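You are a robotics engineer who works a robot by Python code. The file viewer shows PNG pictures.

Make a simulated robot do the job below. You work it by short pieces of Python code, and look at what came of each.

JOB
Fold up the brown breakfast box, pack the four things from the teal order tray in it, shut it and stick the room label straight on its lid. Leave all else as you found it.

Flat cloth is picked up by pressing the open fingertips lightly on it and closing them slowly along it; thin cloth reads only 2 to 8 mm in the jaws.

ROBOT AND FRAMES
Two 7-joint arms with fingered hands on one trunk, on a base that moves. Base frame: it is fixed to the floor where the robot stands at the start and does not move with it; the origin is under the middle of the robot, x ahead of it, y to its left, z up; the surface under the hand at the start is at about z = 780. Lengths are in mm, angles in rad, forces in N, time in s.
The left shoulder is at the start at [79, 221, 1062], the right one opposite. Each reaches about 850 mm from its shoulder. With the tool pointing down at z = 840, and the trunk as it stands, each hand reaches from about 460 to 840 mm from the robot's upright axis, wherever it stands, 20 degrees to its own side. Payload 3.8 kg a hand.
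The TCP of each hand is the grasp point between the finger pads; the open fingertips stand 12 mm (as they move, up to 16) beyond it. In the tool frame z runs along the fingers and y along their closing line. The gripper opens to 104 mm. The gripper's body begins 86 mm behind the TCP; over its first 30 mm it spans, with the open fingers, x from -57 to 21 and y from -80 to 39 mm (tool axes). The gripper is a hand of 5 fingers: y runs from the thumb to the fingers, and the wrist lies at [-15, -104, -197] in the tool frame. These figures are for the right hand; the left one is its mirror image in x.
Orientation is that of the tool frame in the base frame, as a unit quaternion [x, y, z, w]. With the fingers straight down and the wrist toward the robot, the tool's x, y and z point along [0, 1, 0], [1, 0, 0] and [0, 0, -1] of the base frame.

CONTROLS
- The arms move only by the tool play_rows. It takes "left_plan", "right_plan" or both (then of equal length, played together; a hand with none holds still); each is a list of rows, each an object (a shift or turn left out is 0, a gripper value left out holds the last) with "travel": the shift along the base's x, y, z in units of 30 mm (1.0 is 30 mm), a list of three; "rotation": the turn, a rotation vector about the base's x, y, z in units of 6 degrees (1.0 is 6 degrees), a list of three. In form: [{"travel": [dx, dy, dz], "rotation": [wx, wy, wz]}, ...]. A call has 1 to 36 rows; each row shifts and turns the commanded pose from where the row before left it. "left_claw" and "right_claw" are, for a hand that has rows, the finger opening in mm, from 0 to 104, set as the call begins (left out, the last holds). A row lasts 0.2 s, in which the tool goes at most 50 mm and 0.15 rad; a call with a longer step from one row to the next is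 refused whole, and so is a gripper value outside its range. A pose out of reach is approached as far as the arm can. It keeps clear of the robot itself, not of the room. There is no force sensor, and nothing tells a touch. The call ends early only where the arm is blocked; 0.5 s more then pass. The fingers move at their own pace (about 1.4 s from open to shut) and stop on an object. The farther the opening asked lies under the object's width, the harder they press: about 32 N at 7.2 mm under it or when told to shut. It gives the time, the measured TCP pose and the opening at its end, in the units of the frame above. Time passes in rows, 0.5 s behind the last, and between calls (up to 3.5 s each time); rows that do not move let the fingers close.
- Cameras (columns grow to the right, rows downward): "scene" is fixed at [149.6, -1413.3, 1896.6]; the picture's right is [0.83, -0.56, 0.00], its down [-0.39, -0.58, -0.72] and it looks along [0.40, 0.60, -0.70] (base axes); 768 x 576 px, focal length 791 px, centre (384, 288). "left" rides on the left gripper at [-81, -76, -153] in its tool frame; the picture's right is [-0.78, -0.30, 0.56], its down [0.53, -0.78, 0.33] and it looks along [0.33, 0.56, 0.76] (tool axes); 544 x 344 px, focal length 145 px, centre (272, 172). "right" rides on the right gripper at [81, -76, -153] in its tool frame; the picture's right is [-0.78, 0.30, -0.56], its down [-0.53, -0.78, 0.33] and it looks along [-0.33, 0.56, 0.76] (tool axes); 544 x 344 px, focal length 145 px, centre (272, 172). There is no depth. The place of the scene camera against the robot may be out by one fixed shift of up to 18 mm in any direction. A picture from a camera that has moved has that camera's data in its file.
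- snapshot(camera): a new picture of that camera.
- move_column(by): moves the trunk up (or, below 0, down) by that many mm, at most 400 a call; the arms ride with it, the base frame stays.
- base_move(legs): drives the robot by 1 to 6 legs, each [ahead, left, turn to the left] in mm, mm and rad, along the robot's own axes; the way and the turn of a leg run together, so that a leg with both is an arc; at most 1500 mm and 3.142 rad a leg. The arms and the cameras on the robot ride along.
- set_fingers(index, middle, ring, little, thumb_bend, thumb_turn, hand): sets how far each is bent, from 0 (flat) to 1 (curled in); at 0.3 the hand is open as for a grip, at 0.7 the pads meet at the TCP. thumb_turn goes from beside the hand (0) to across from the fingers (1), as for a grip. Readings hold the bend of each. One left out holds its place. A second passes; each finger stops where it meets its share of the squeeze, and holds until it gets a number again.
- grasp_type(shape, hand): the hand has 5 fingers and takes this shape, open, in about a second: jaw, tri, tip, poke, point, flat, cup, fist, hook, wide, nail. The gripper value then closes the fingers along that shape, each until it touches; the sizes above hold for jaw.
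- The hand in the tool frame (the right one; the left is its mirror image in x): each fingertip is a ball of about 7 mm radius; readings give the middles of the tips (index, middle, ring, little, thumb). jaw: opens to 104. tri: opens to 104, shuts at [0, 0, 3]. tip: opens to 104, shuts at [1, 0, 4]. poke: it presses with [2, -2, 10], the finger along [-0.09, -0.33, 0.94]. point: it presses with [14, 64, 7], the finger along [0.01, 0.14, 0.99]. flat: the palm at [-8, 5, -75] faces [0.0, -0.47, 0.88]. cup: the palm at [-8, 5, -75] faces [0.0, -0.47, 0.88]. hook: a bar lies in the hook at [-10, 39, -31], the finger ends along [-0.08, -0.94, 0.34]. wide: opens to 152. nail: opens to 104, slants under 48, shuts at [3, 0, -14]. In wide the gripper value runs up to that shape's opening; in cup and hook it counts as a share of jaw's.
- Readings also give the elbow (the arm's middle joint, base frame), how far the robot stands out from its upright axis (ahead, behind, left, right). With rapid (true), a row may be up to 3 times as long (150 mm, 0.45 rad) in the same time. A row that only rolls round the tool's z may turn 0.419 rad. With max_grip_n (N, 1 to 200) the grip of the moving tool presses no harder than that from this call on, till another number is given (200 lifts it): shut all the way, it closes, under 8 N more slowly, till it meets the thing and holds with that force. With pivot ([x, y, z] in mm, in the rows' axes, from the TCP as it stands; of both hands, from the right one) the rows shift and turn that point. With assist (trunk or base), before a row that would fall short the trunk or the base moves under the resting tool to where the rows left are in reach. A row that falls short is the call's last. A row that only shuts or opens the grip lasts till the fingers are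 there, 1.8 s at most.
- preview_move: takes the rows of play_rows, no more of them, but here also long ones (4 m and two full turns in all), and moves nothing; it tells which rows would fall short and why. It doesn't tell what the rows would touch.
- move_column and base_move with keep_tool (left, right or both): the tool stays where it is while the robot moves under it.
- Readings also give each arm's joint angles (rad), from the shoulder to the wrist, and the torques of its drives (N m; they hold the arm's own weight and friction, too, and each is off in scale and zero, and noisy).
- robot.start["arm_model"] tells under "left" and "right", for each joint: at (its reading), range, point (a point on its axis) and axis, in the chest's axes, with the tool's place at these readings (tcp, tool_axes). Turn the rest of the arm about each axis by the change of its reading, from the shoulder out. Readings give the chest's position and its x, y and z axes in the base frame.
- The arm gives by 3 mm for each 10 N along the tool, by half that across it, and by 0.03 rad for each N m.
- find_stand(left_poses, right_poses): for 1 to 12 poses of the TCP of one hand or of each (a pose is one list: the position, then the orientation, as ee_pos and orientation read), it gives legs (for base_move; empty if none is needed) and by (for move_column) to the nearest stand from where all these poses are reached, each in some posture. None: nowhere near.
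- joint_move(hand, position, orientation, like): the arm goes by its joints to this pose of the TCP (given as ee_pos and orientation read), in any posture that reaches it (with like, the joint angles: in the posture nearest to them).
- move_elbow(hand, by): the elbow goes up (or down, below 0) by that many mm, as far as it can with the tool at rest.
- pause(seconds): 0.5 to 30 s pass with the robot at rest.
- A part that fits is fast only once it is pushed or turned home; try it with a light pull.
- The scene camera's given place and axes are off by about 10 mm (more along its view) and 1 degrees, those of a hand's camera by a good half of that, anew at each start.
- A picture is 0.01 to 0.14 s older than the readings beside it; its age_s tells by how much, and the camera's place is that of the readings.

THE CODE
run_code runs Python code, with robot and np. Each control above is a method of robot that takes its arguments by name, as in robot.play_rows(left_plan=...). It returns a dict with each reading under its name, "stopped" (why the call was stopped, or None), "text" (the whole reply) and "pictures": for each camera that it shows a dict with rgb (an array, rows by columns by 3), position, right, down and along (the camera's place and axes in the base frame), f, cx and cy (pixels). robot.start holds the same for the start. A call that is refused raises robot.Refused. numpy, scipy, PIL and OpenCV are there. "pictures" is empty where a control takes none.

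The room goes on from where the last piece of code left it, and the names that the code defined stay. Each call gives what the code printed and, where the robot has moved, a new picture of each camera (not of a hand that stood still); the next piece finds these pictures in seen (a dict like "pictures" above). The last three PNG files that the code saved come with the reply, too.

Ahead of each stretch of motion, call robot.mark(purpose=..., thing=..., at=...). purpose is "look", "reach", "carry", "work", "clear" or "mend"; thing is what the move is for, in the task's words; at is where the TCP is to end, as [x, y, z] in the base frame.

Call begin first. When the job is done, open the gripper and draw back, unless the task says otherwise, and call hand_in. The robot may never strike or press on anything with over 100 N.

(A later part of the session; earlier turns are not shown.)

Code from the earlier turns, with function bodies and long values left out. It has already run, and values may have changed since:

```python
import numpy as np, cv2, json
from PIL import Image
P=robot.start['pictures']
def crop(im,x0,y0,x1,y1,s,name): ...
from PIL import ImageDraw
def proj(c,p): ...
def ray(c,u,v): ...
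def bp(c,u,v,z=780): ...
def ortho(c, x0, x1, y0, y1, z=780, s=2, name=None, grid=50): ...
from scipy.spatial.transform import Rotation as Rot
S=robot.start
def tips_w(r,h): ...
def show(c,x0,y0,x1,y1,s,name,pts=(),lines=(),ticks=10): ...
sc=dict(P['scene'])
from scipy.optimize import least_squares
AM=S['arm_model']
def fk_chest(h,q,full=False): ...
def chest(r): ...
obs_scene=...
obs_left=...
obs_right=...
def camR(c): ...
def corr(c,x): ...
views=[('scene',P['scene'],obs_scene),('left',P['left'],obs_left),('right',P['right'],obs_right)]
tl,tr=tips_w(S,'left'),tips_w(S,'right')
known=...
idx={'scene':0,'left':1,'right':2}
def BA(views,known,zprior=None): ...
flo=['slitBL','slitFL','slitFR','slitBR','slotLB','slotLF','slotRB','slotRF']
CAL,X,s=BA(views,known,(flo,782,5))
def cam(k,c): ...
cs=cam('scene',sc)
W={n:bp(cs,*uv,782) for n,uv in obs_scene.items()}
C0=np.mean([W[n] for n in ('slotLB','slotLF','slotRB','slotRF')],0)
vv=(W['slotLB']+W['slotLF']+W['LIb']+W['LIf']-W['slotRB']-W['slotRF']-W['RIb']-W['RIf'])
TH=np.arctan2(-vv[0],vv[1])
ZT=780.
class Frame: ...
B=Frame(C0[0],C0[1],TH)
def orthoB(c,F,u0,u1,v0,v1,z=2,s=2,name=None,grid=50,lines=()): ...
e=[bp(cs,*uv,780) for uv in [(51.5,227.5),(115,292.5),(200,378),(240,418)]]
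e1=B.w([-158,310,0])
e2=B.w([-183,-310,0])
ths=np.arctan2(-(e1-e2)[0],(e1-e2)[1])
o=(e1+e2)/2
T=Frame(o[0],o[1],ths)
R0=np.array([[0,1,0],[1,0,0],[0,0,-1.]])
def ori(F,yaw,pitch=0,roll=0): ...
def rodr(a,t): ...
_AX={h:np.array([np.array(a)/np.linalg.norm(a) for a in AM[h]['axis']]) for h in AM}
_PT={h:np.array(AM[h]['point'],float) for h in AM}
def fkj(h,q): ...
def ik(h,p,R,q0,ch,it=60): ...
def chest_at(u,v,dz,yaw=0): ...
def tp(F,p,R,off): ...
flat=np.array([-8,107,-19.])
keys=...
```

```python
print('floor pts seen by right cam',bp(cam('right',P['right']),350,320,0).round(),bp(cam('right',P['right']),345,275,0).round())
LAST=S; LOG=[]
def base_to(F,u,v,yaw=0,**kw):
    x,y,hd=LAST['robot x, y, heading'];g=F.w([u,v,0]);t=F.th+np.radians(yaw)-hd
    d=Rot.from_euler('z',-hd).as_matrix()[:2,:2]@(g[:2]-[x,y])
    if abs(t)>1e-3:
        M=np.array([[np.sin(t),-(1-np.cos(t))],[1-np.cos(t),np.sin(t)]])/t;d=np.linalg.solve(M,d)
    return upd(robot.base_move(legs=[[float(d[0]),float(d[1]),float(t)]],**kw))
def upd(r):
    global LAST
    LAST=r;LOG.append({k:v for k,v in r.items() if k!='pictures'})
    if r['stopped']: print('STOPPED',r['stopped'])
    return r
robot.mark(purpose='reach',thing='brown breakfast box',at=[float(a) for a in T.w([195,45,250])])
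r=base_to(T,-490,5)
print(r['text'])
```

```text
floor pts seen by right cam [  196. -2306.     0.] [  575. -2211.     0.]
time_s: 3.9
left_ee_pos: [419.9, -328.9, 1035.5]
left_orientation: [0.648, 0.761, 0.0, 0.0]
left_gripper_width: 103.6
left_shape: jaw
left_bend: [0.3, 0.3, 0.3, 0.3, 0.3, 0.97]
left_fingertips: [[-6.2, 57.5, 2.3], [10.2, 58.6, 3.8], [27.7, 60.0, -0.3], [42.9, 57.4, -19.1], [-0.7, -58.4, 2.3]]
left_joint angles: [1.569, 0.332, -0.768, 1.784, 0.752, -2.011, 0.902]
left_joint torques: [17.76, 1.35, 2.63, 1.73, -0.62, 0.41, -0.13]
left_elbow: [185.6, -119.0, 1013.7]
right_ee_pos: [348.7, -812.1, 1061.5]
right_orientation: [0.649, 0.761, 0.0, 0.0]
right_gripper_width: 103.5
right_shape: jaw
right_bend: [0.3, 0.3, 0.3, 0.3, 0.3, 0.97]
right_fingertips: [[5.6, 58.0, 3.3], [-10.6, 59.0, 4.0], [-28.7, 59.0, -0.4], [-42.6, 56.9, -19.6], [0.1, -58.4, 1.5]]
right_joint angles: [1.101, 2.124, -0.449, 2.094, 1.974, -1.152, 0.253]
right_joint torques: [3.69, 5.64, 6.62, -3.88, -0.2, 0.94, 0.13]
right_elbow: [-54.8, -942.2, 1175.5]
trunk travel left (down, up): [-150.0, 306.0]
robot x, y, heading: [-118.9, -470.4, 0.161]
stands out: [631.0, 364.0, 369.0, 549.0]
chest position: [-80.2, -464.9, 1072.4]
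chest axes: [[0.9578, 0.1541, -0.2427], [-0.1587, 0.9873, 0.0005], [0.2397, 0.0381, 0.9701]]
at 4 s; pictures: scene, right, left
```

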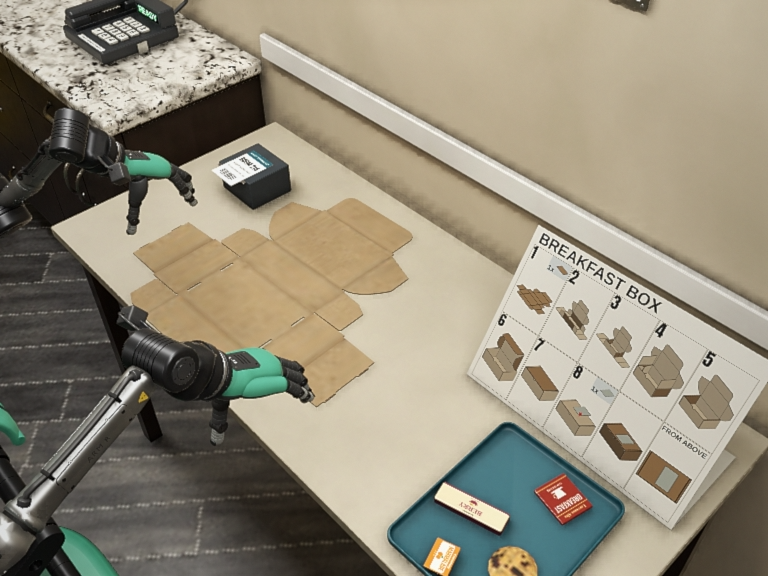

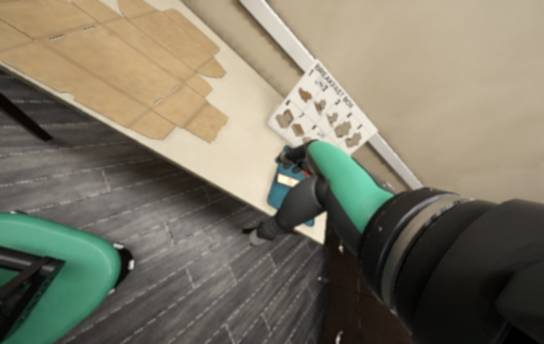

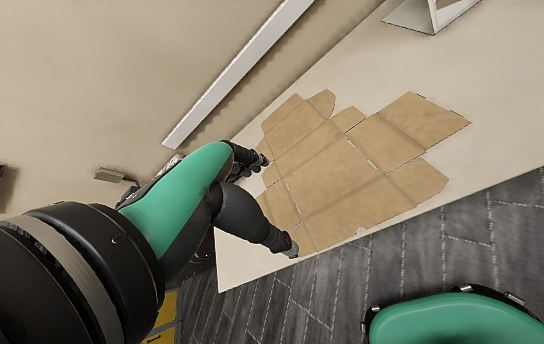

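```python
def Hm(p,ax,deg):
    M=np.eye(4);R=rodr(np.array(ax,float),np.radians(deg));M[:3,:3]=R;M[:3,3]=np.array(p)-R@np.array(p);return M
ZM=1.0
def boxmodel(a={},z=2.0):
    g=lambda k:a.get(k,0.)
    out={}
    def add(n,M,pts):
        p=np.array([[u,v,z,1] for u,v in pts+[pts[0]]],float);out[n]=(p@M.T)[:,:3]
    I=np.eye(4)
    add('floor',I,[(-77,118),(77,118),(77,-118),(-77,-118)])
    MF=Hm([-77,0,ZM],[0,1,0],g('F'));MB=Hm([77,0,ZM],[0,-1,0],g('B'))
    add('F',MF,[(-77,115.5),(-160,115.5),(-160,11),(-149,4),(-149,-4),(-160,-11),(-160,-115.5),(-77,-115.5)])
    add('B',MB,[(77,115.5),(160,115.5),(160,-115.5),(77,-115.5)])
    ML=MB@Hm([160,0,ZM],[0,-1,0],g('lid'));add('lid',ML,[(160,107),(310,107),(310,-107),(160,-107)])
    MT=ML@Hm([310,0,ZM],[0,-1,0],g('tuck'));add('tuck',MT,[(310,101.5),(370,101.5),(382,96),(387,85),(387,-85),(382,-96),(370,-101.5),(310,-101.5)])
    for s,n in((1,'L'),(-1,'R')):
        add('eF'+n,MF@Hm([0,s*115.5,ZM],[s,0,0],g('eF'+n)),[(-80.5,s*115.5),(-80.5,s*186.5),(-142,s*186.5),(-154,s*161),(-157,s*115.5)])
        add('eB'+n,MB@Hm([0,s*115.5,ZM],[s,0,0],g('eB'+n)),[(80.5,s*115.5),(80.5,s*186.5),(142,s*186.5),(154,s*161),(157,s*115.5)])
        add('d'+n,ML@Hm([0,s*107,ZM],[s,0,0],g('d'+n)),[(162,s*107),(168,s*128),(184,s*149),(204,s*166),(227,s*180),(277,s*180),(302,s*107)])
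        MO=Hm([0,s*118,ZM],[s,0,0],g('O'+n));add('O'+n,MO,[(-77.5,s*118),(-77.5,s*201),(77.5,s*201),(77.5,s*118)])
        MI=MO@Hm([0,s*201,ZM],[s,0,0],g('I'+n)/2)@Hm([0,s*207,ZM],[s,0,0],g('I'+n)/2)
        add('I'+n,MI,[(-74,s*207),(-70.5,s*288.5),(70.5,s*288.5),(74,s*207)])
        for u in(-41,41): add('slot%s%d'%(n,u),I,[(u-16,s*109),(u-16,s*114),(u+16,s*114),(u+16,s*109)])
    return out
def over(k,c,F,a,name,box=None,s=None,pts=(),extra=None,only=None):
    cc=cam(k,c);m=boxmodel(a);L=[F.w(v) for n,v in m.items() if only is None or n in only]
    if box is None:
        q=proj(cc,np.vstack([F.w(v) for v in m.values()]));H,Wd=cc['rgb'].shape[:2]
        box=(int(max(0,q[:,0].min()-25)),int(max(0,q[:,1].min()-25)),int(min(Wd,q[:,0].max()+25)),int(min(H,q[:,1].max()+25)))
    if s is None: s=min(1300/(box[2]-box[0]),1100/(box[3]-box[1]))
    show(cc,*box,s,name,pts=pts,lines=L+(extra or []),ticks=10 if s>4 else 20)
P1=seen;S1=LAST
over('scene',seen['scene'],B,{},'a.png',box=(100,140,430,460),pts=list(tips_w(LAST,'left'))+list(tips_w(LAST,'right')))
over('left',seen['left'],B,{},'b.png')
over('right',seen['right'],B,{},'c.png')
```

```text
at 4 s; pictures: a.png, b.png, c.png
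```

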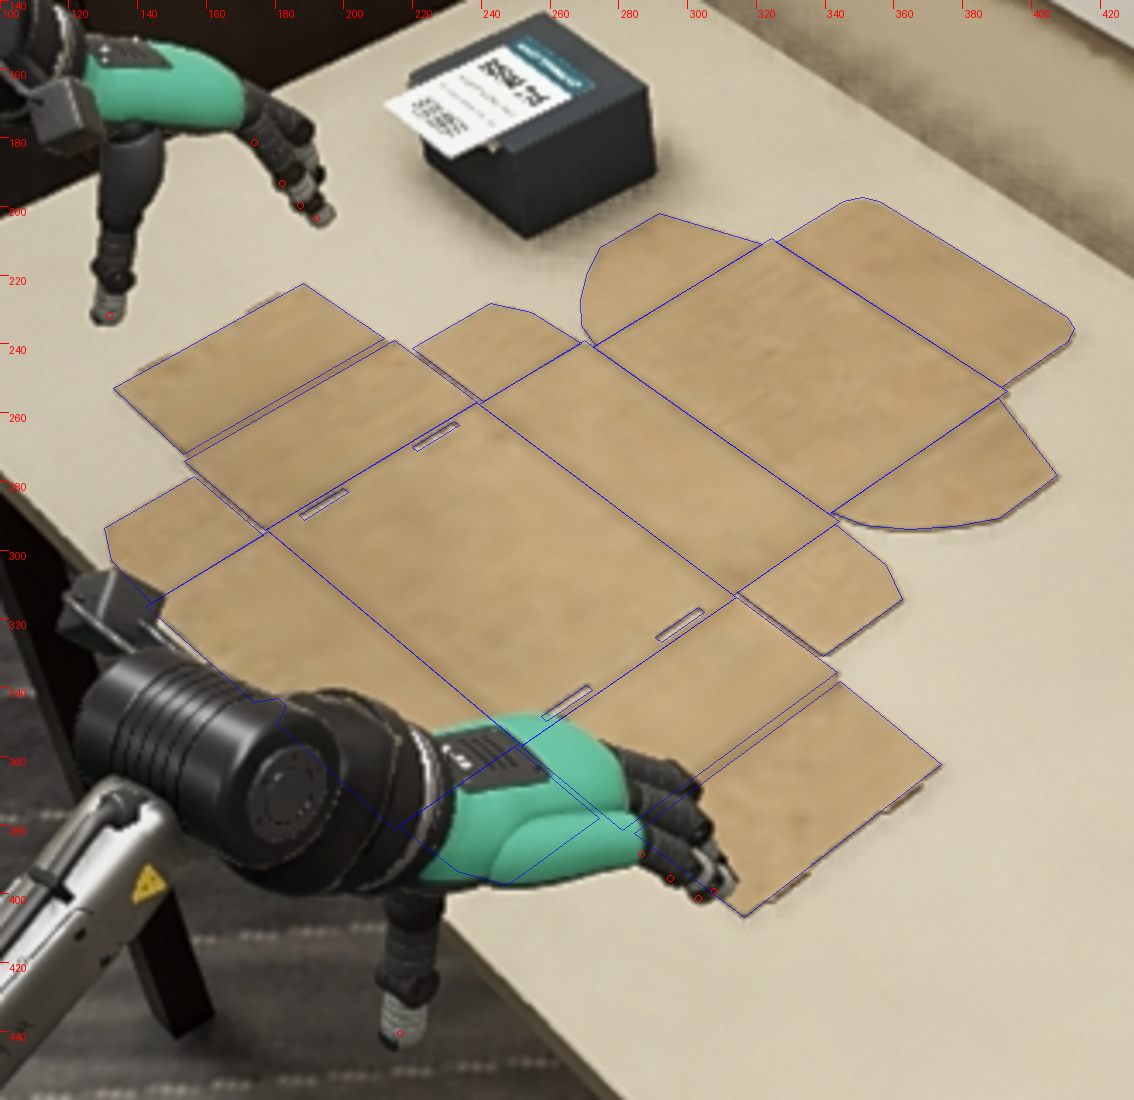

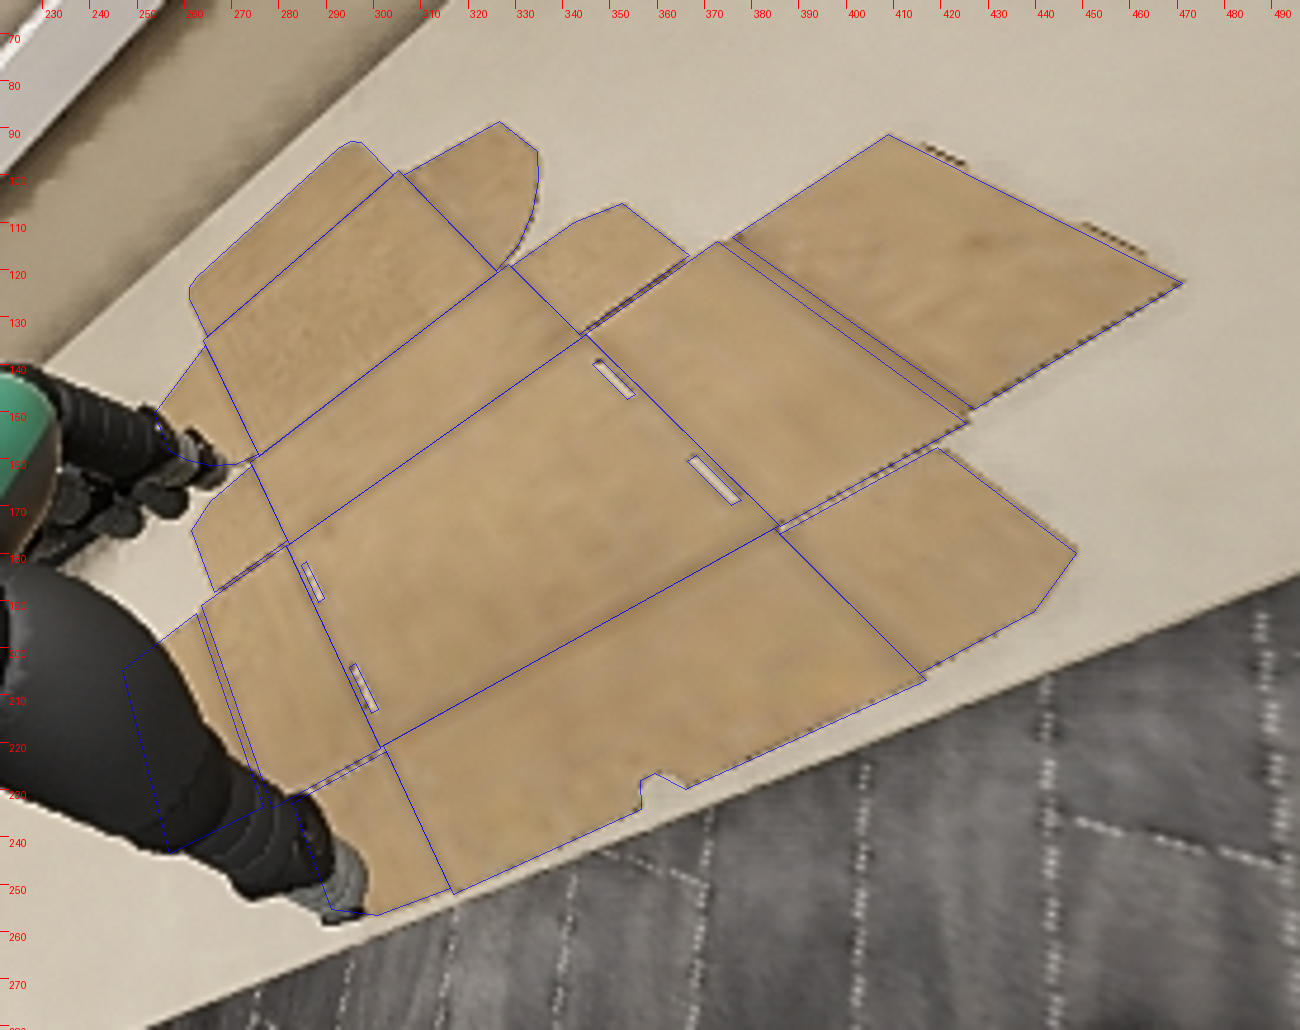

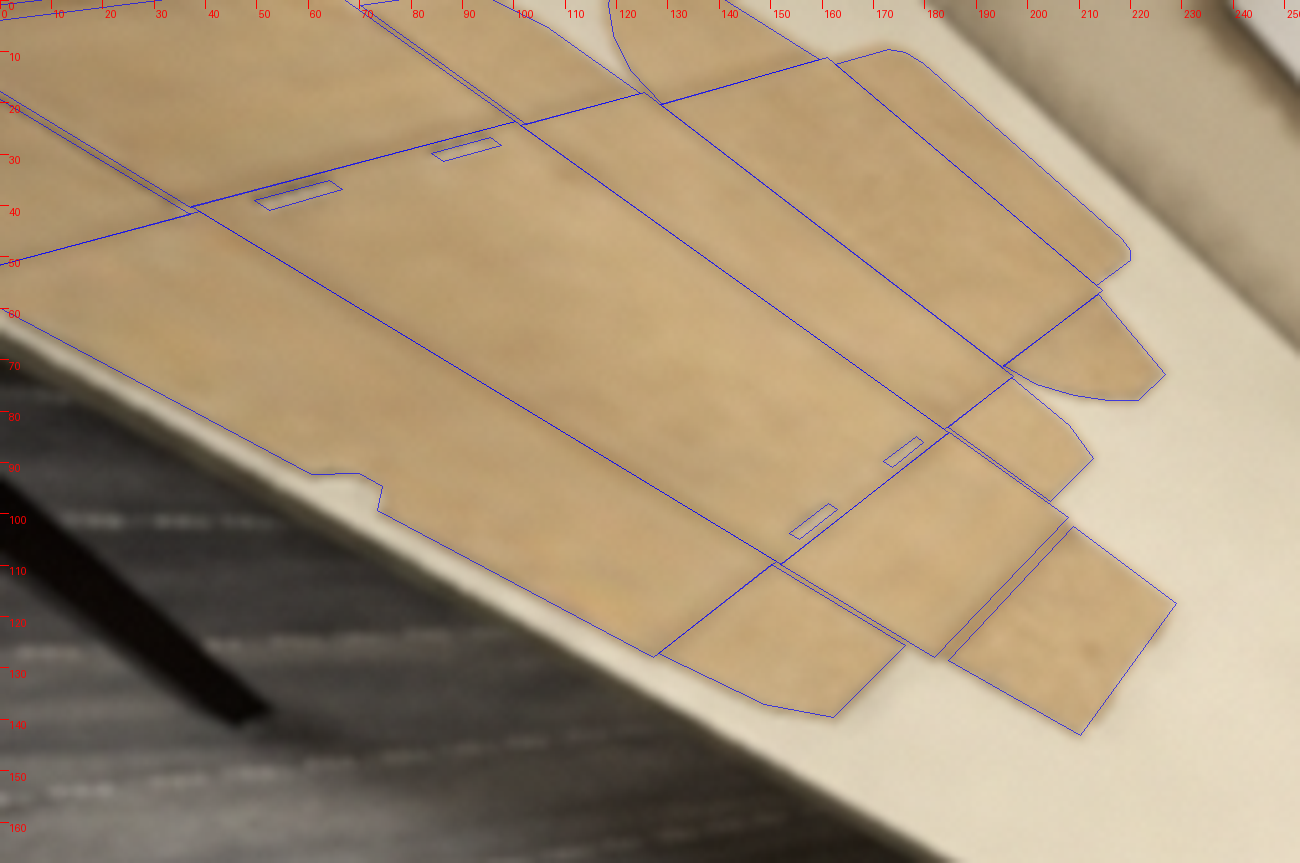

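```python
from scipy.interpolate import PchipInterpolator
from scipy.spatial.transform import Slerp
def meas(h,r=None):
    r=r or LAST; return np.array(r[h+'_ee_pos'],float),Rot.from_quat(r[h+'_orientation']).as_matrix()
CMD={h:meas(h) for h in('left','right')}
def path(h,wps,off=(0,0,0),v=40,w=0.13,n=None,start=None,ease=True,smooth=True):
    """wps: list of (world point of tool point off, R). returns per-row TCP poses"""
    off=np.asarray(off,float);p0,Ra=start or CMD[h]
    Ps=np.array([p0+Ra@off]+[np.asarray(a[0],float) for a in wps]);Rs=Rot.from_matrix([Ra]+[a[1] for a in wps])
    d=[max(np.linalg.norm(Ps[i+1]-Ps[i])/(wps[i][2] if len(wps[i])>2 else v),(Rs[i+1]*Rs[i].inv()).magnitude()/w,1e-3) for i in range(len(wps))]
    t=np.r_[0,np.cumsum(d)];sl=Slerp(t,Rs)
    f=PchipInterpolator(t,Ps) if smooth and len(wps)>1 else (lambda x:np.stack([np.interp(x,t,Ps[:,k]) for k in range(3)],-1))
    N=n or int(np.ceil(t[-1]+(1 if ease else 0)))
    while True:
        wt=np.ones(N)
        if ease and N>2: wt[0]=wt[-1]=0.5
        s=np.minimum(np.cumsum(wt)/wt.sum()*t[-1],t[-1])
        Rm=sl(s).as_matrix();Pm=f(s)-Rm@off
        st=np.linalg.norm(np.diff(np.vstack([p0,Pm]),axis=0),axis=1).max()
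        Rr=Rot.from_matrix(np.concatenate([[Ra],Rm]));sw=(Rr[1:]*Rr[:-1].inv()).magnitude().max()
        if st<48 and sw<0.147: return list(zip(Pm,Rm))
        N+=1
def rows(h,poses):
    p,R=CMD[h];out=[]
    for q,Q in poses:
        out.append({'travel':[float(a) for a in (q-p)/30],'rotation':[float(a) for a in Rot.from_matrix(Q@R.T).as_rotvec()/np.radians(6)]});p,R=q,Q
    return out
def pad(L,n,h): return L+[L[-1] if L else CMD[h]]*(n-len(L))
def plans(left,right):
    n=max(len(left or []),len(right or []));kw={}
    if left: kw['left_plan']=rows('left',pad(left,n,'left'))
    if right: kw['right_plan']=rows('right',pad(right,n,'right'))
    return kw
def prev(left=None,right=None):
    r=robot.preview_move(**plans(left,right));print(r['text'][:900])
def stat(F=None):
    F=F or T
    for h in('left','right'):
        p,R=meas(h);e=Rot.from_matrix(R@CMD[h][1].T).as_rotvec()
        print(h,'tcp',F.l(p).round(1),'err',((p-CMD[h][0])@F.R).round(1),'rot',np.degrees(e@F.R).round(1),'w',LAST[h+'_gripper_width'],'bend',LAST[h+'_bend'],'\n   q',LAST[h+'_joint angles'],'elb',F.l(LAST[h+'_elbow']).round(),'\n   tips',F.l(tips_w(LAST,h)).round(1).tolist())
def go(left=None,right=None,quiet=False,**kw):
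    r=upd(robot.play_rows(**plans(left,right),**kw))
    for h,L in(('left',left),('right',right)):
        if L: CMD[h]=L[-1]
    if r['stopped']: print(r['text'][:600])
    if not quiet: stat()
    return r
def mark(purpose,thing,p): robot.mark(purpose=purpose,thing=thing,at=[float(round(a,1)) for a in p])
RL=ori(B,-80)
mark('reach','brown breakfast box',B.w([25,35,12]))
r=upd(robot.grasp_type(shape='flat',hand='right'));print(r['right_fingertips'],r['right_bend'])
FT=np.array(r['right_fingertips'])
L=path('left',[(B.w([15,38,70]),RL),(B.w([25,35,22]),RL,25)])
Rr=path('right',[(T.w([-90,-170,120]),ori(T,35,18)),(T.w([-60,-70,-15]),ori(T,45,26))],off=FT[2])
print(len(L),len(Rr));prev(L,Rr)
```

```text
[[10.8, 93.7, -21.5], [-10.1, 100.3, -14.4], [-31.9, 92.3, -16.9], [-53.0, 72.1, -32.6], [47.6, 52.2, -45.1]] [0.01, 0.04, 0.06, 0.05, 0.34, 0.15]
14 14
right hand would fall short: row 4, 5, 6, 7, 8, 9, 10, 11, 12, 13, 14 (row 4: joint 4 at its end (1 is at the shoulder); short by 27.0 mm and 0.052 rad; another posture of the arm reaches the last pose; with assist the robot looks for a place from which the rows are in reach)
left fingertips at the last pose, as now bent (base frame): [[562.0, -376.0, 799.0], [578.0, -371.0, 798.0], [594.0, -366.0, 802.0], [607.0, -357.0, 821.0], [525.0, -265.0, 800.0]]
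right fingertips at the last pose, as now bent (base frame): [[279.0, -446.0, 769.0], [301.0, -451.0, 766.0], [313.0, -471.0, 765.0], [316.0, -504.0, 770.0], [222.0, -463.0, 773.0]]
at 5 s; pictures: scene, right
```

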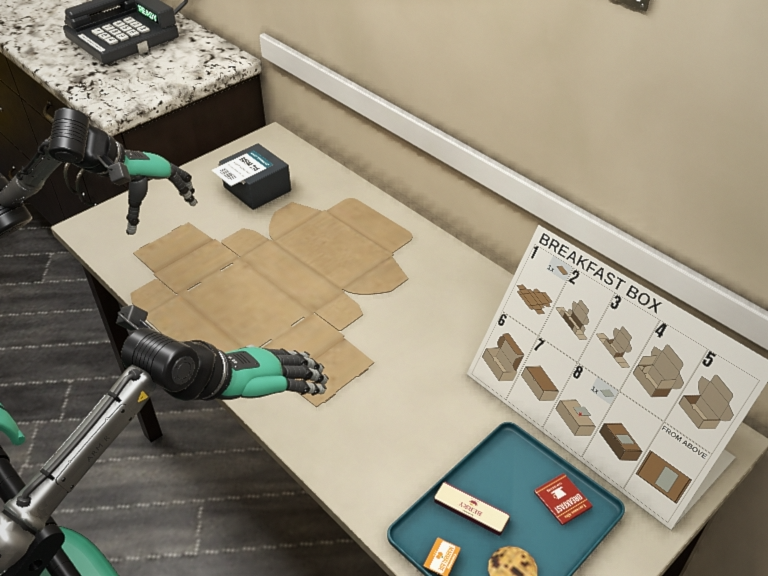

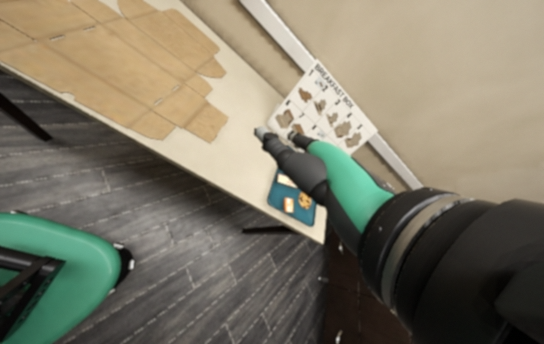

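```python
Rr=path('right',[(T.w([-20,-210,130]),ori(T,45,10)),(T.w([-45,-110,30]),ori(T,50,22)),(T.w([-45,-70,-22]),ori(T,48,26),25)],off=FT[2])
L=path('left',[(B.w([15,38,70]),RL),(B.w([25,35,20]),RL,25)],n=len(Rr))
print(len(L),len(Rr));r=robot.preview_move(**plans(L,Rr));print(r['text'])
if 'fall short' not in r['text'] or 'no row' in r['text']:
    mark('reach','brown breakfast box',L[-1][0])
    r=go(L,Rr)
```

```text
15 15
right hand would fall short: row 9, 10, 11 (row 9: joint 4 at its end (1 is at the shoulder); short by 23.0 mm and 0.035 rad; another posture of the arm reaches the last pose; with assist the robot looks for a place from which the rows are in reach)
left fingertips at the last pose, as now bent (base frame): [[562.0, -376.0, 797.0], [578.0, -371.0, 796.0], [594.0, -366.0, 800.0], [607.0, -358.0, 819.0], [525.0, -265.0, 798.0]]
right fingertips at the last pose, as now bent (base frame): [[292.0, -445.0, 763.0], [315.0, -449.0, 759.0], [328.0, -469.0, 758.0], [332.0, -501.0, 763.0], [236.0, -465.0, 766.0]]
at 5 s; pictures: scene
```

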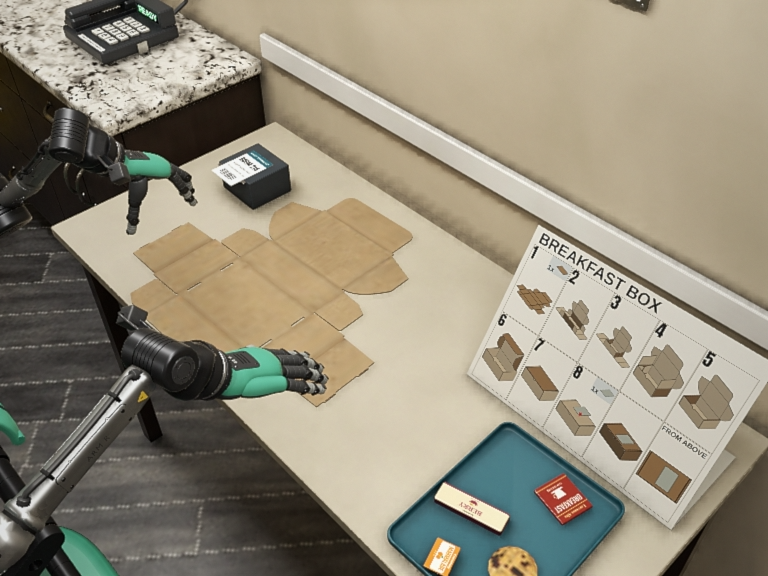

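```python
def sim(h,poses,q=None,F=None,every=1,pr=True,ch=None):
    q=np.array(LAST[h+'_joint angles'] if q is None else q);ch=ch or chest(LAST);out=[]
    for i,(p,R) in enumerate(poses):
        q,er,mg,pts=ik(h,p,R,q,ch,it=14);out.append((er,mg.min()))
        if pr and (i%every==0 or i==len(poses)-1): print(i+1,round(er,1),q.round(2),'mg',mg.min().round(2),'j',mg.argmin()+1,'elb',T.l(pts[3]).round(),'wr',T.l(pts[5]).round())
    return q,np.array(out)
Rr=path('right',[(T.w([10,-220,130]),ori(T,50,8)),(T.w([-35,-120,35]),ori(T,58,22)),(T.w([-42,-60,-22]),ori(T,58,26),25)],off=FT[1])
q,_=sim('right',Rr,every=2)
B1=Frame(*T.w([100,5,0])[:2],T.th)
def arcF(F,th,r=62,v=-45,o=8):
    t=np.radians(th);return F.w([-77-r*np.cos(t)-o*np.sin(t),v,1+r*np.sin(t)-o*np.cos(t)])
wp=[(arcF(B1,th),ori(B1,58,np.interp(th,[0,90,130],[26,12,0])),14) for th in range(0,131,10)]
A=path('right',wp,off=FT[1],start=Rr[-1]);sim('right',A,q,every=2)
print(B1.l(A[0][0]+FT@A[0][1].T).round(),B1.l(A[-1][0]+FT@A[-1][1].T).round())
L=path('left',[(B.w([15,38,70]),RL),(B.w([25,35,20]),RL,25)],n=len(Rr))
prev(L,Rr)
```

```text
1 0.0 [ 1.21  2.04 -0.53  2.12  1.91 -1.18  0.24] mg 0.39 j 4 elb [-490. -491.  370.] wr [-182. -426.  465.]
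3 0.0 [ 1.4   1.97 -0.82  2.21  1.92 -1.06  0.03] mg 0.3 j 4 elb [-486. -500.  339.] wr [-174. -420.  410.]
5 0.0 [ 1.47  1.92 -1.05  2.26  1.96 -0.93 -0.24] mg 0.25 j 4 elb [-475. -506.  322.] wr [-161. -413.  353.]
7 0.0 [ 1.47  1.83 -1.23  2.25  2.02 -0.82 -0.54] mg 0.27 j 4 elb [-448. -513.  307.] wr [-139. -401.  295.]
9 0.0 [ 1.4   1.78 -1.42  2.31  2.05 -0.55 -0.76] mg 0.2 j 4 elb [-434. -515.  299.] wr [-149. -373.  215.]
11 0.0 [ 1.33  1.66 -1.64  2.3   2.28 -0.28 -1.21] mg 0.21 j 4 elb [-406. -517.  279.] wr [-168. -343.  132.]
13 0.0 [ 1.05  1.51 -1.51  2.27  2.46 -0.1  -1.48] mg 0.25 j 4 elb [-372. -513.  250.] wr [-176. -308.   83.]
15 0.0 [ 0.65  1.39 -1.17  2.22  2.22 -0.06 -1.33] mg 0.3 j 4 elb [-365. -505.  213.] wr [-178. -287.   53.]
1 0.0 [ 0.88  1.38 -1.4   2.23  2.   -0.02 -1.08] mg 0.29 j 4 elb [-353. -504.  217.] wr [-177. -278.   55.]
3 0.0 [ 1.79  1.34 -2.28  2.3   2.32  0.09 -1.25] mg 0.22 j 4 elb [-319. -502.  260.] wr [-174. -265.   83.]
5 785.2 [ 2.97  1.45 -2.57  2.51  2.86  0.25 -2.42] mg 0.0 j 1 elb [-364. -511.  319.] wr [-163. -250.  324.]
7 1521.4 [ 1.29  2.57 -0.38  2.51  2.86  0.77 -2.94] mg 0.0 j 2 elb [-601. -392.  425.] wr [-283. -323.  474.]
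9 85.9 [ 0.83  1.25 -0.82  2.3  -1.82  0.73 -3.  ] mg 0.0 j 7 elb [-329. -494.  200.] wr [-112. -246.  196.]
11 68.2 [ 1.32  1.19 -1.22  2.19 -1.74  0.83 -3.  ] mg 0.0 j 7 elb [-286. -484.  228.] wr [ -75. -231.  224.]
13 62.8 [ 1.57  1.11 -1.44  2.09 -1.68  0.9  -3.  ] mg 0.0 j 7 elb [-255. -471.  248.] wr [ -47. -216.  237.]
[[-163.  -53.  -16.]
 [-141.  -56.  -19.]
 [-127.  -75.  -20.]
 [-122. -107.  -15.]
 [-220.  -74.  -13.]] [[ -64.  -40.   61.]
 [ -43.  -45.   54.]
 [ -29.  -63.   56.]
 [ -22.  -92.   72.]
 [-118.  -55.   84.]]
every row is in reach
left fingertips at the last pose, as now bent (base frame): [[562.0, -376.0, 797.0], [578.0, -371.0, 796.0], [594.0, -366.0, 800.0], [607.0, -358.0, 819.0], [525.0, -265.0, 798.0]]
right fingertips at the last pose, as now bent (base frame): [[307.0, -458.0, 761.0], [330.0, -457.0, 758.0], [346.0, -475.0, 757.0], [356.0, -505.0, 761.0], [255.0, -487.0, 765.0]]
at 5 s; pictures: scene
```

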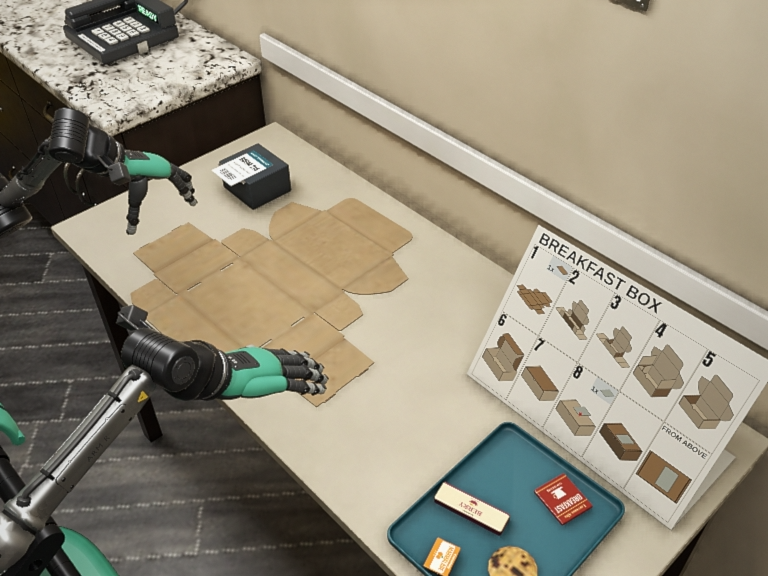

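```python
def ik(h,p,R,q0,ch,it=60):
    cp,cR=ch;pc=cR.T@(p-cp);Rc=cR.T@R;rg=np.array(AM[h]['range']);mid=rg.mean(1);hw=(rg[:,1]-rg[:,0])/2
    q=np.array(q0,float)
    for k in range(it):
        pe,Re,J,pts=fkj(h,q);er=np.r_[(pc-pe)/300,Rot.from_matrix(Rc@Re.T).as_rotvec()]
        Jp=J.T@np.linalg.inv(J@J.T+1e-3*np.eye(6));g=-((q-mid)/hw)**5/hw*(0.05 if k<it-6 else 0)
        dq=Jp@er+(np.eye(7)-np.linalg.pinv(J)@J)@g;n=np.abs(dq).max()
        q=np.clip(q+dq*min(1,0.3/max(n,1e-9)),rg[:,0],rg[:,1])
    pe,Re,J,pts=fkj(h,q);err=np.linalg.norm(pc-pe)+300*np.linalg.norm(Rot.from_matrix(Rc@Re.T).as_rotvec())
    return q,err,np.minimum(q-rg[:,0],rg[:,1]-q),cp+pts@cR.T
Rr=path('right',[(T.w([10,-210,130]),ori(T,50,8)),(T.w([-35,-100,40]),ori(T,56,17)),(T.w([-42,-35,-24]),ori(T,55,20),25)],off=FT[1])
L=path('left',[(B.w([15,38,70]),RL),(B.w([25,35,20]),RL,25)],n=len(Rr))
r=robot.preview_move(**plans(L,Rr));print(r['text'])
if 'every row is in reach' in r['text']:
    mark('reach','brown breakfast box',L[-1][0])
    r=go(L,Rr)
```

```text
every row is in reach
left fingertips at the last pose, as now bent (base frame): [[562.0, -376.0, 797.0], [578.0, -371.0, 796.0], [595.0, -366.0, 800.0], [608.0, -357.0, 819.0], [525.0, -265.0, 798.0]]
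right fingertips at the last pose, as now bent (base frame): [[303.0, -432.0, 760.0], [326.0, -433.0, 756.0], [342.0, -451.0, 756.0], [350.0, -482.0, 763.0], [250.0, -458.0, 769.0]]
left tcp [195.6  43.2  19.2] err [ 1.6  0.3 -0.8] rot [-0.1  0.1 -0.1] w 103.6 bend [0.3, 0.3, 0.3, 0.3, 0.3, 0.97] 
   q [1.447, 0.136, -0.773, 0.688, 1.316, -1.354, -1.042] elb [-130.  239.  197.] 
   tips [[201.7, -14.3, 17.0], [217.9, -11.9, 15.5], [235.4, -9.6, 19.5], [249.7, -3.8, 38.3], [182.5, 100.1, 16.8]]
right tcp [-101.3 -101.2  -71.3] err [0.2 1.1 0.5] rot [ 0.1  0.2 -0.1] w 0.0 bend [0.01, 0.0, 0.0, 0.02, 0.7, 0.0] 
   q [0.719, 1.332, -1.194, 2.321, 0.588, -0.265, 0.361] elb [-353. -500.  201.] 
   tips [[-63.5, -29.1, -19.1], [-38.6, -31.4, -17.4], [-25.4, -52.1, -15.3], [-23.8, -85.1, -14.9], [-112.0, -48.4, -7.8]]
at 9 s; pictures: scene, right, left
```

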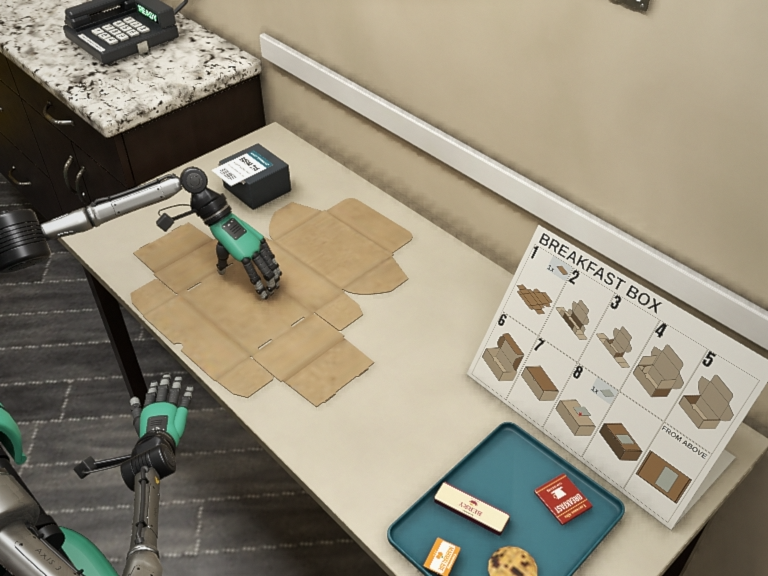

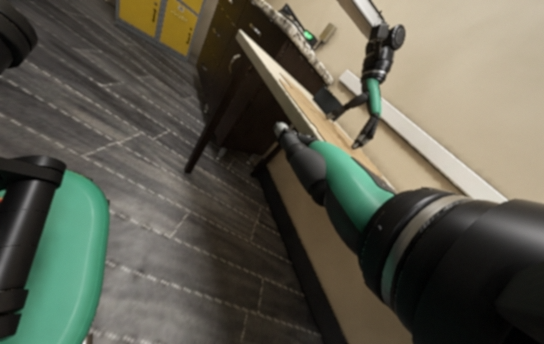

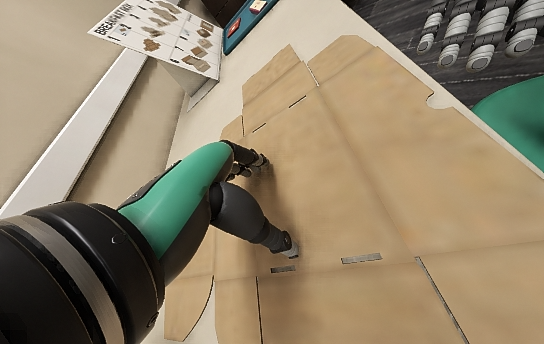

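```python
FT=np.array(LAST['right_fingertips']);print(FT)
over('left',seen['left'],B,{},'a.png',box=(200,20,544,344),pts=tips_w(LAST,'left'))
show(cam('left',seen['left']),250,220,440,300,7,'b.png',pts=tips_w(LAST,'left'))
show(cam('left',seen['left']),400,0,544,120,8,'c.png',pts=tips_w(LAST,'right'))
```

```text
[[ 10.8  93.7 -21.5]
 [-10.9 106.  -19. ]
 [-33.6  97.9 -24.2]
 [-53.8  73.6 -33.6]
 [ 39.4  56.4 -46.9]]
at 9 s; pictures: a.png, b.png, c.png
```

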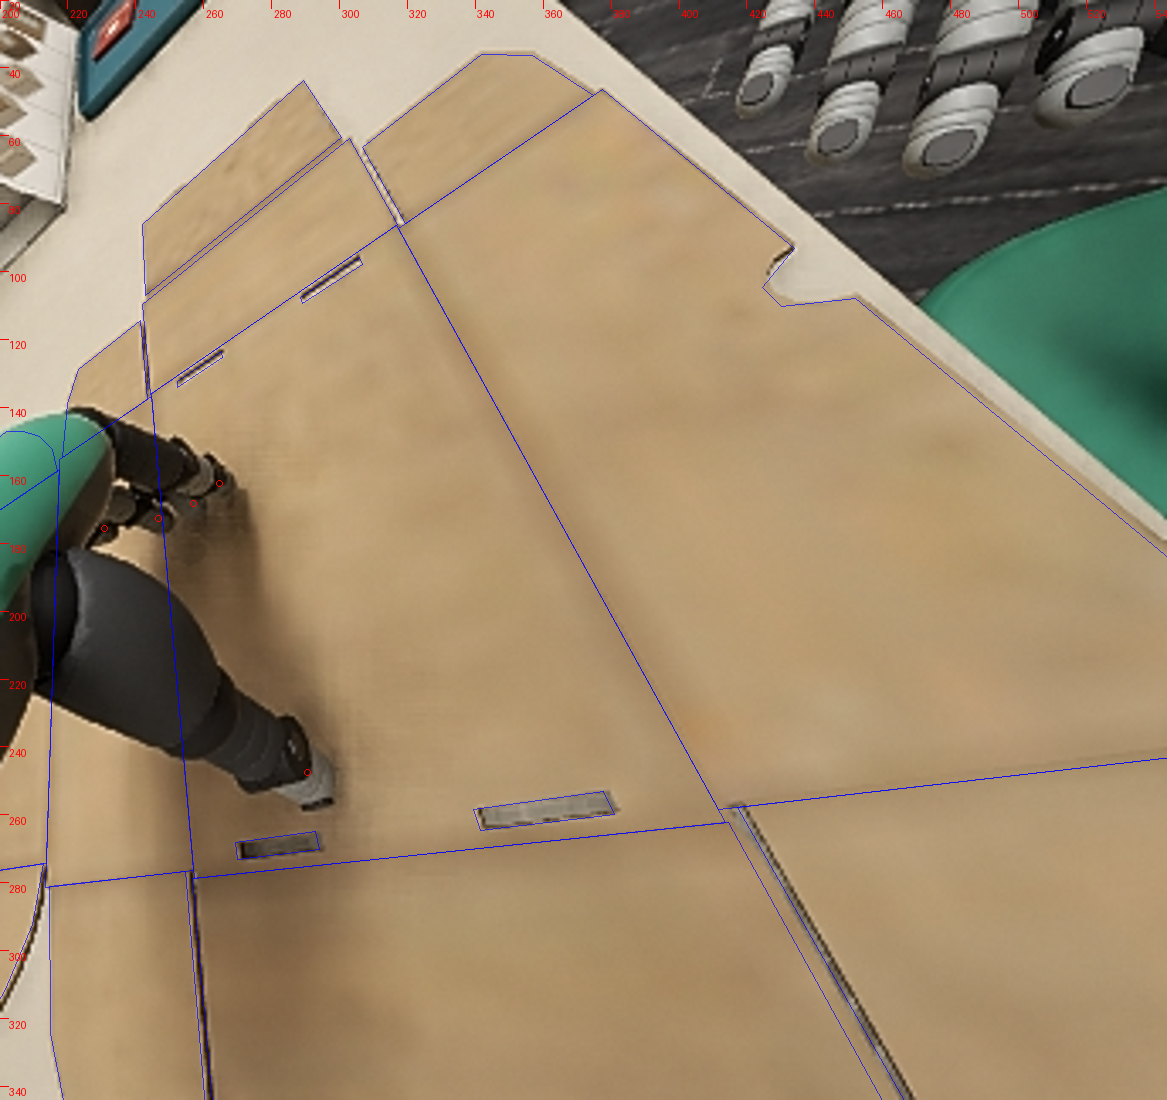

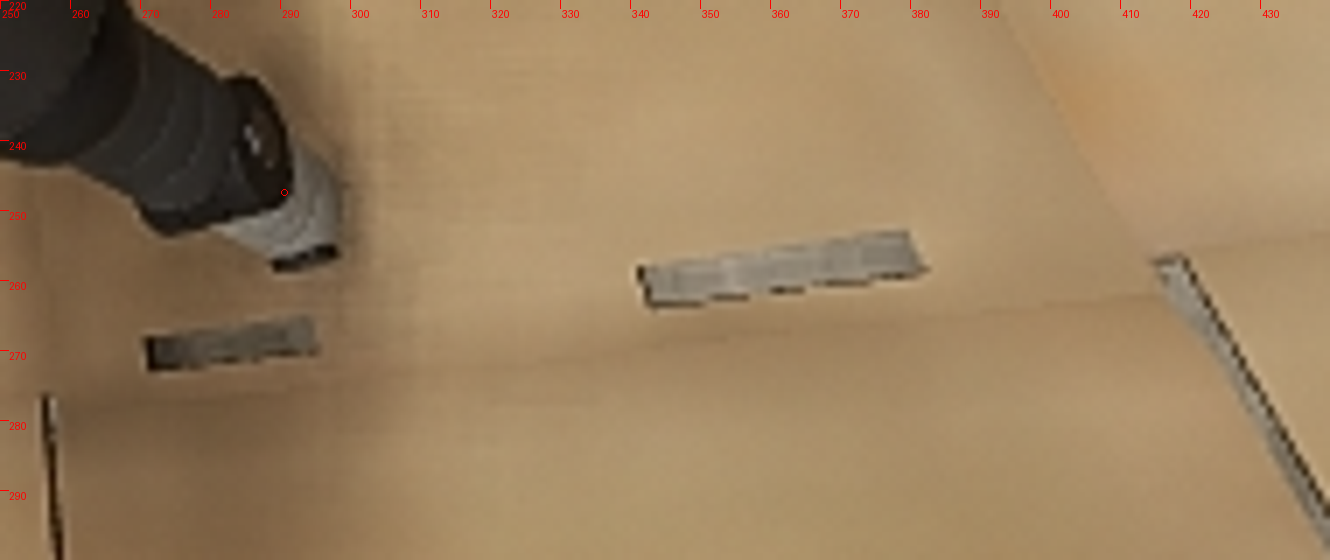

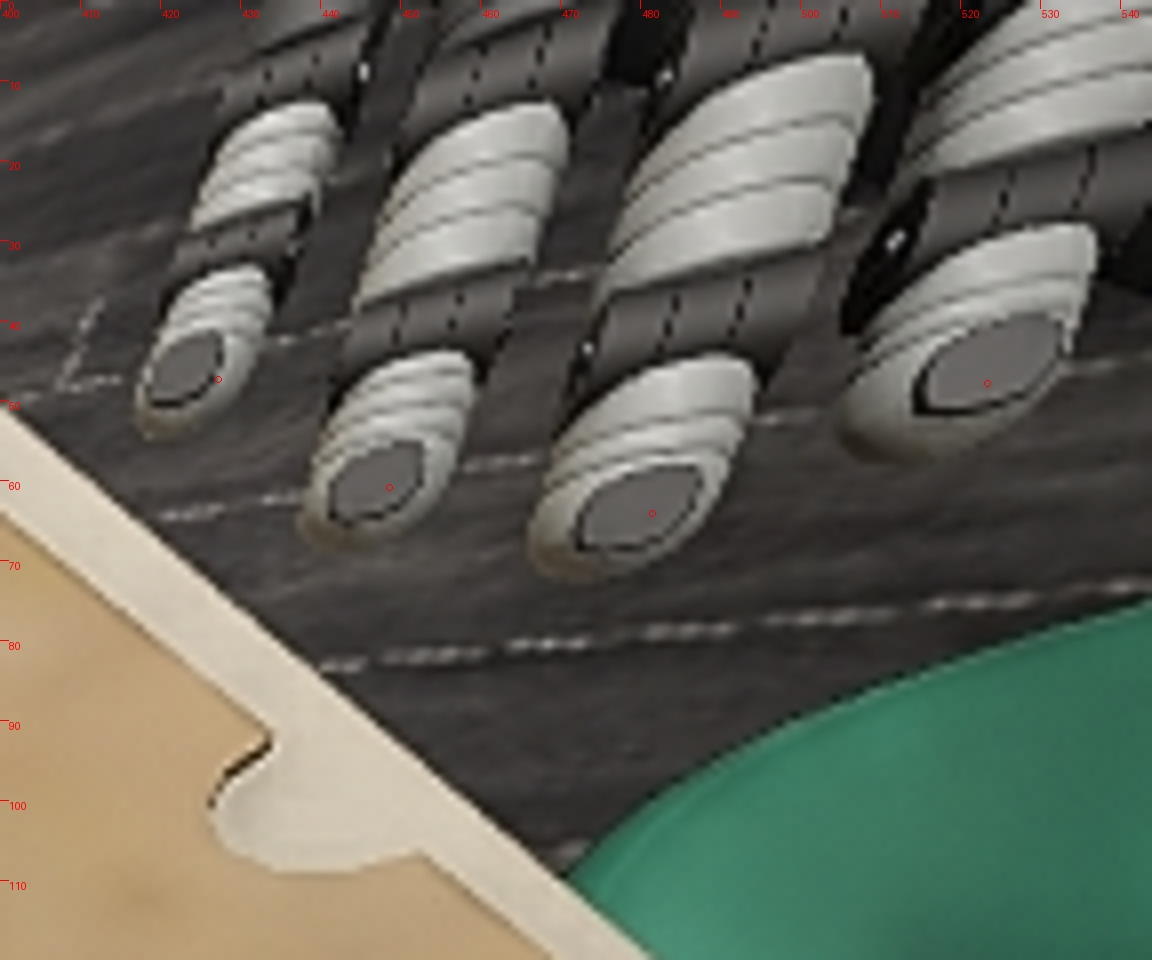

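```python
mark('reach','brown breakfast box',B.w([25,35,11]))
L=path('left',[(B.w([25,35,10.5]),RL)],n=3)
Rr=path('right',[(CMD['right'][0]+[0,0,-9],CMD['right'][1])],n=3)
r=go(L,Rr);print(r['left_joint torques'],LOG[-2]['left_joint torques'])
```

```text
left tcp [195.3  42.4  13.9] err [ 1.4 -0.4  3.4] rot [-0.7 -0.5  0. ] w 103.3 bend [0.3, 0.3, 0.3, 0.3, 0.3, 0.97] 
   q [1.435, 0.136, -0.768, 0.684, 1.318, -1.339, -1.056] elb [-131.  241.  193.] 
   tips [[201.6, -15.1, 12.3], [218.2, -13.1, 12.5], [235.2, -10.3, 15.2], [249.4, -4.2, 34.0], [182.2, 99.3, 10.8]]
right tcp [-101.4 -101.9  -79.5] err [0.1 0.4 1.3] rot [ 0.1  0.2 -0.2] w 0.0 bend [0.01, 0.0, 0.0, 0.02, 0.7, 0.0] 
   q [0.702, 1.316, -1.194, 2.297, 0.567, -0.253, 0.361] elb [-353. -497.  198.] 
   tips [[-63.5, -29.8, -27.3], [-38.6, -32.2, -25.5], [-25.5, -53.0, -23.4], [-24.1, -86.0, -22.8], [-112.1, -49.1, -16.1]]
[18.54, 1.06, 0.38, 4.38, -0.07, 0.23, -0.17] [22.67, 0.8, 0.97, 5.74, 0.37, 0.4, -0.21]
at 10 s; pictures: scene, right, left
```

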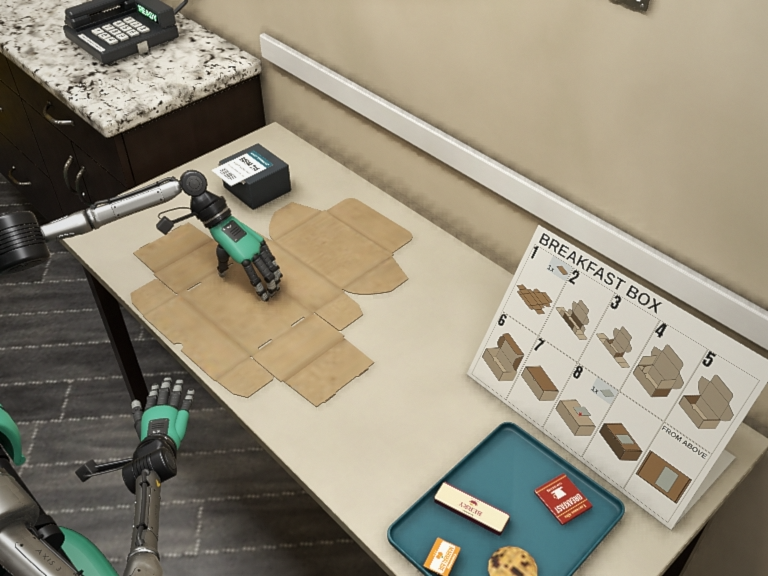

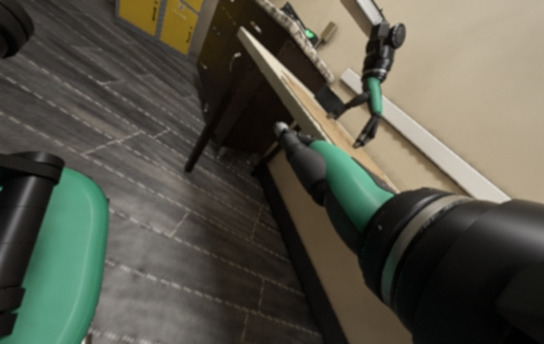

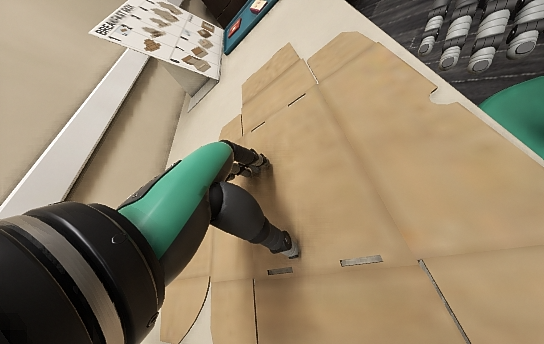

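```python
B1=Frame(*T.w([100,5,0])[:2],T.th)
L=path('left',[(B1.w([25,35,10.5]),ori(B1,-80))],v=16)
mark('work','brown breakfast box',L[-1][0])
r=go(L)
over('scene',seen['scene'],B1,{},'a.png')
over('left',seen['left'],B1,{},'b.png',box=(200,0,544,344))
```

```text
left tcp [126.3  38.3  12.9] err [ 1.3 -1.7  2.4] rot [-0.9 -0.4  0.4] w 103.9 bend [0.3, 0.3, 0.3, 0.3, 0.3, 0.97] 
   q [1.239, 0.358, -0.805, 1.241, 1.337, -1.363, -0.808] elb [-161.  302.  144.] 
   tips [[130.5, -19.4, 11.5], [147.4, -19.7, 9.6], [164.3, -15.7, 14.3], [178.7, -10.1, 33.1], [115.1, 95.6, 9.6]]
right tcp [-101.  -102.2  -79.5] err [0.5 0.2 1.3] rot [ 0.1  0.2 -0.2] w 0.0 bend [0.0, 0.0, 0.0, 0.01, 0.7, 0.0] 
   q [0.702, 1.318, -1.194, 2.3, 0.567, -0.255, 0.363] elb [-352. -497.  199.] 
   tips [[-63.3, -29.8, -27.0], [-38.2, -32.5, -25.5], [-25.1, -53.2, -23.4], [-23.4, -86.0, -22.3], [-111.7, -49.3, -16.1]]
at 11 s; pictures: scene, left, a.png, b.png
```

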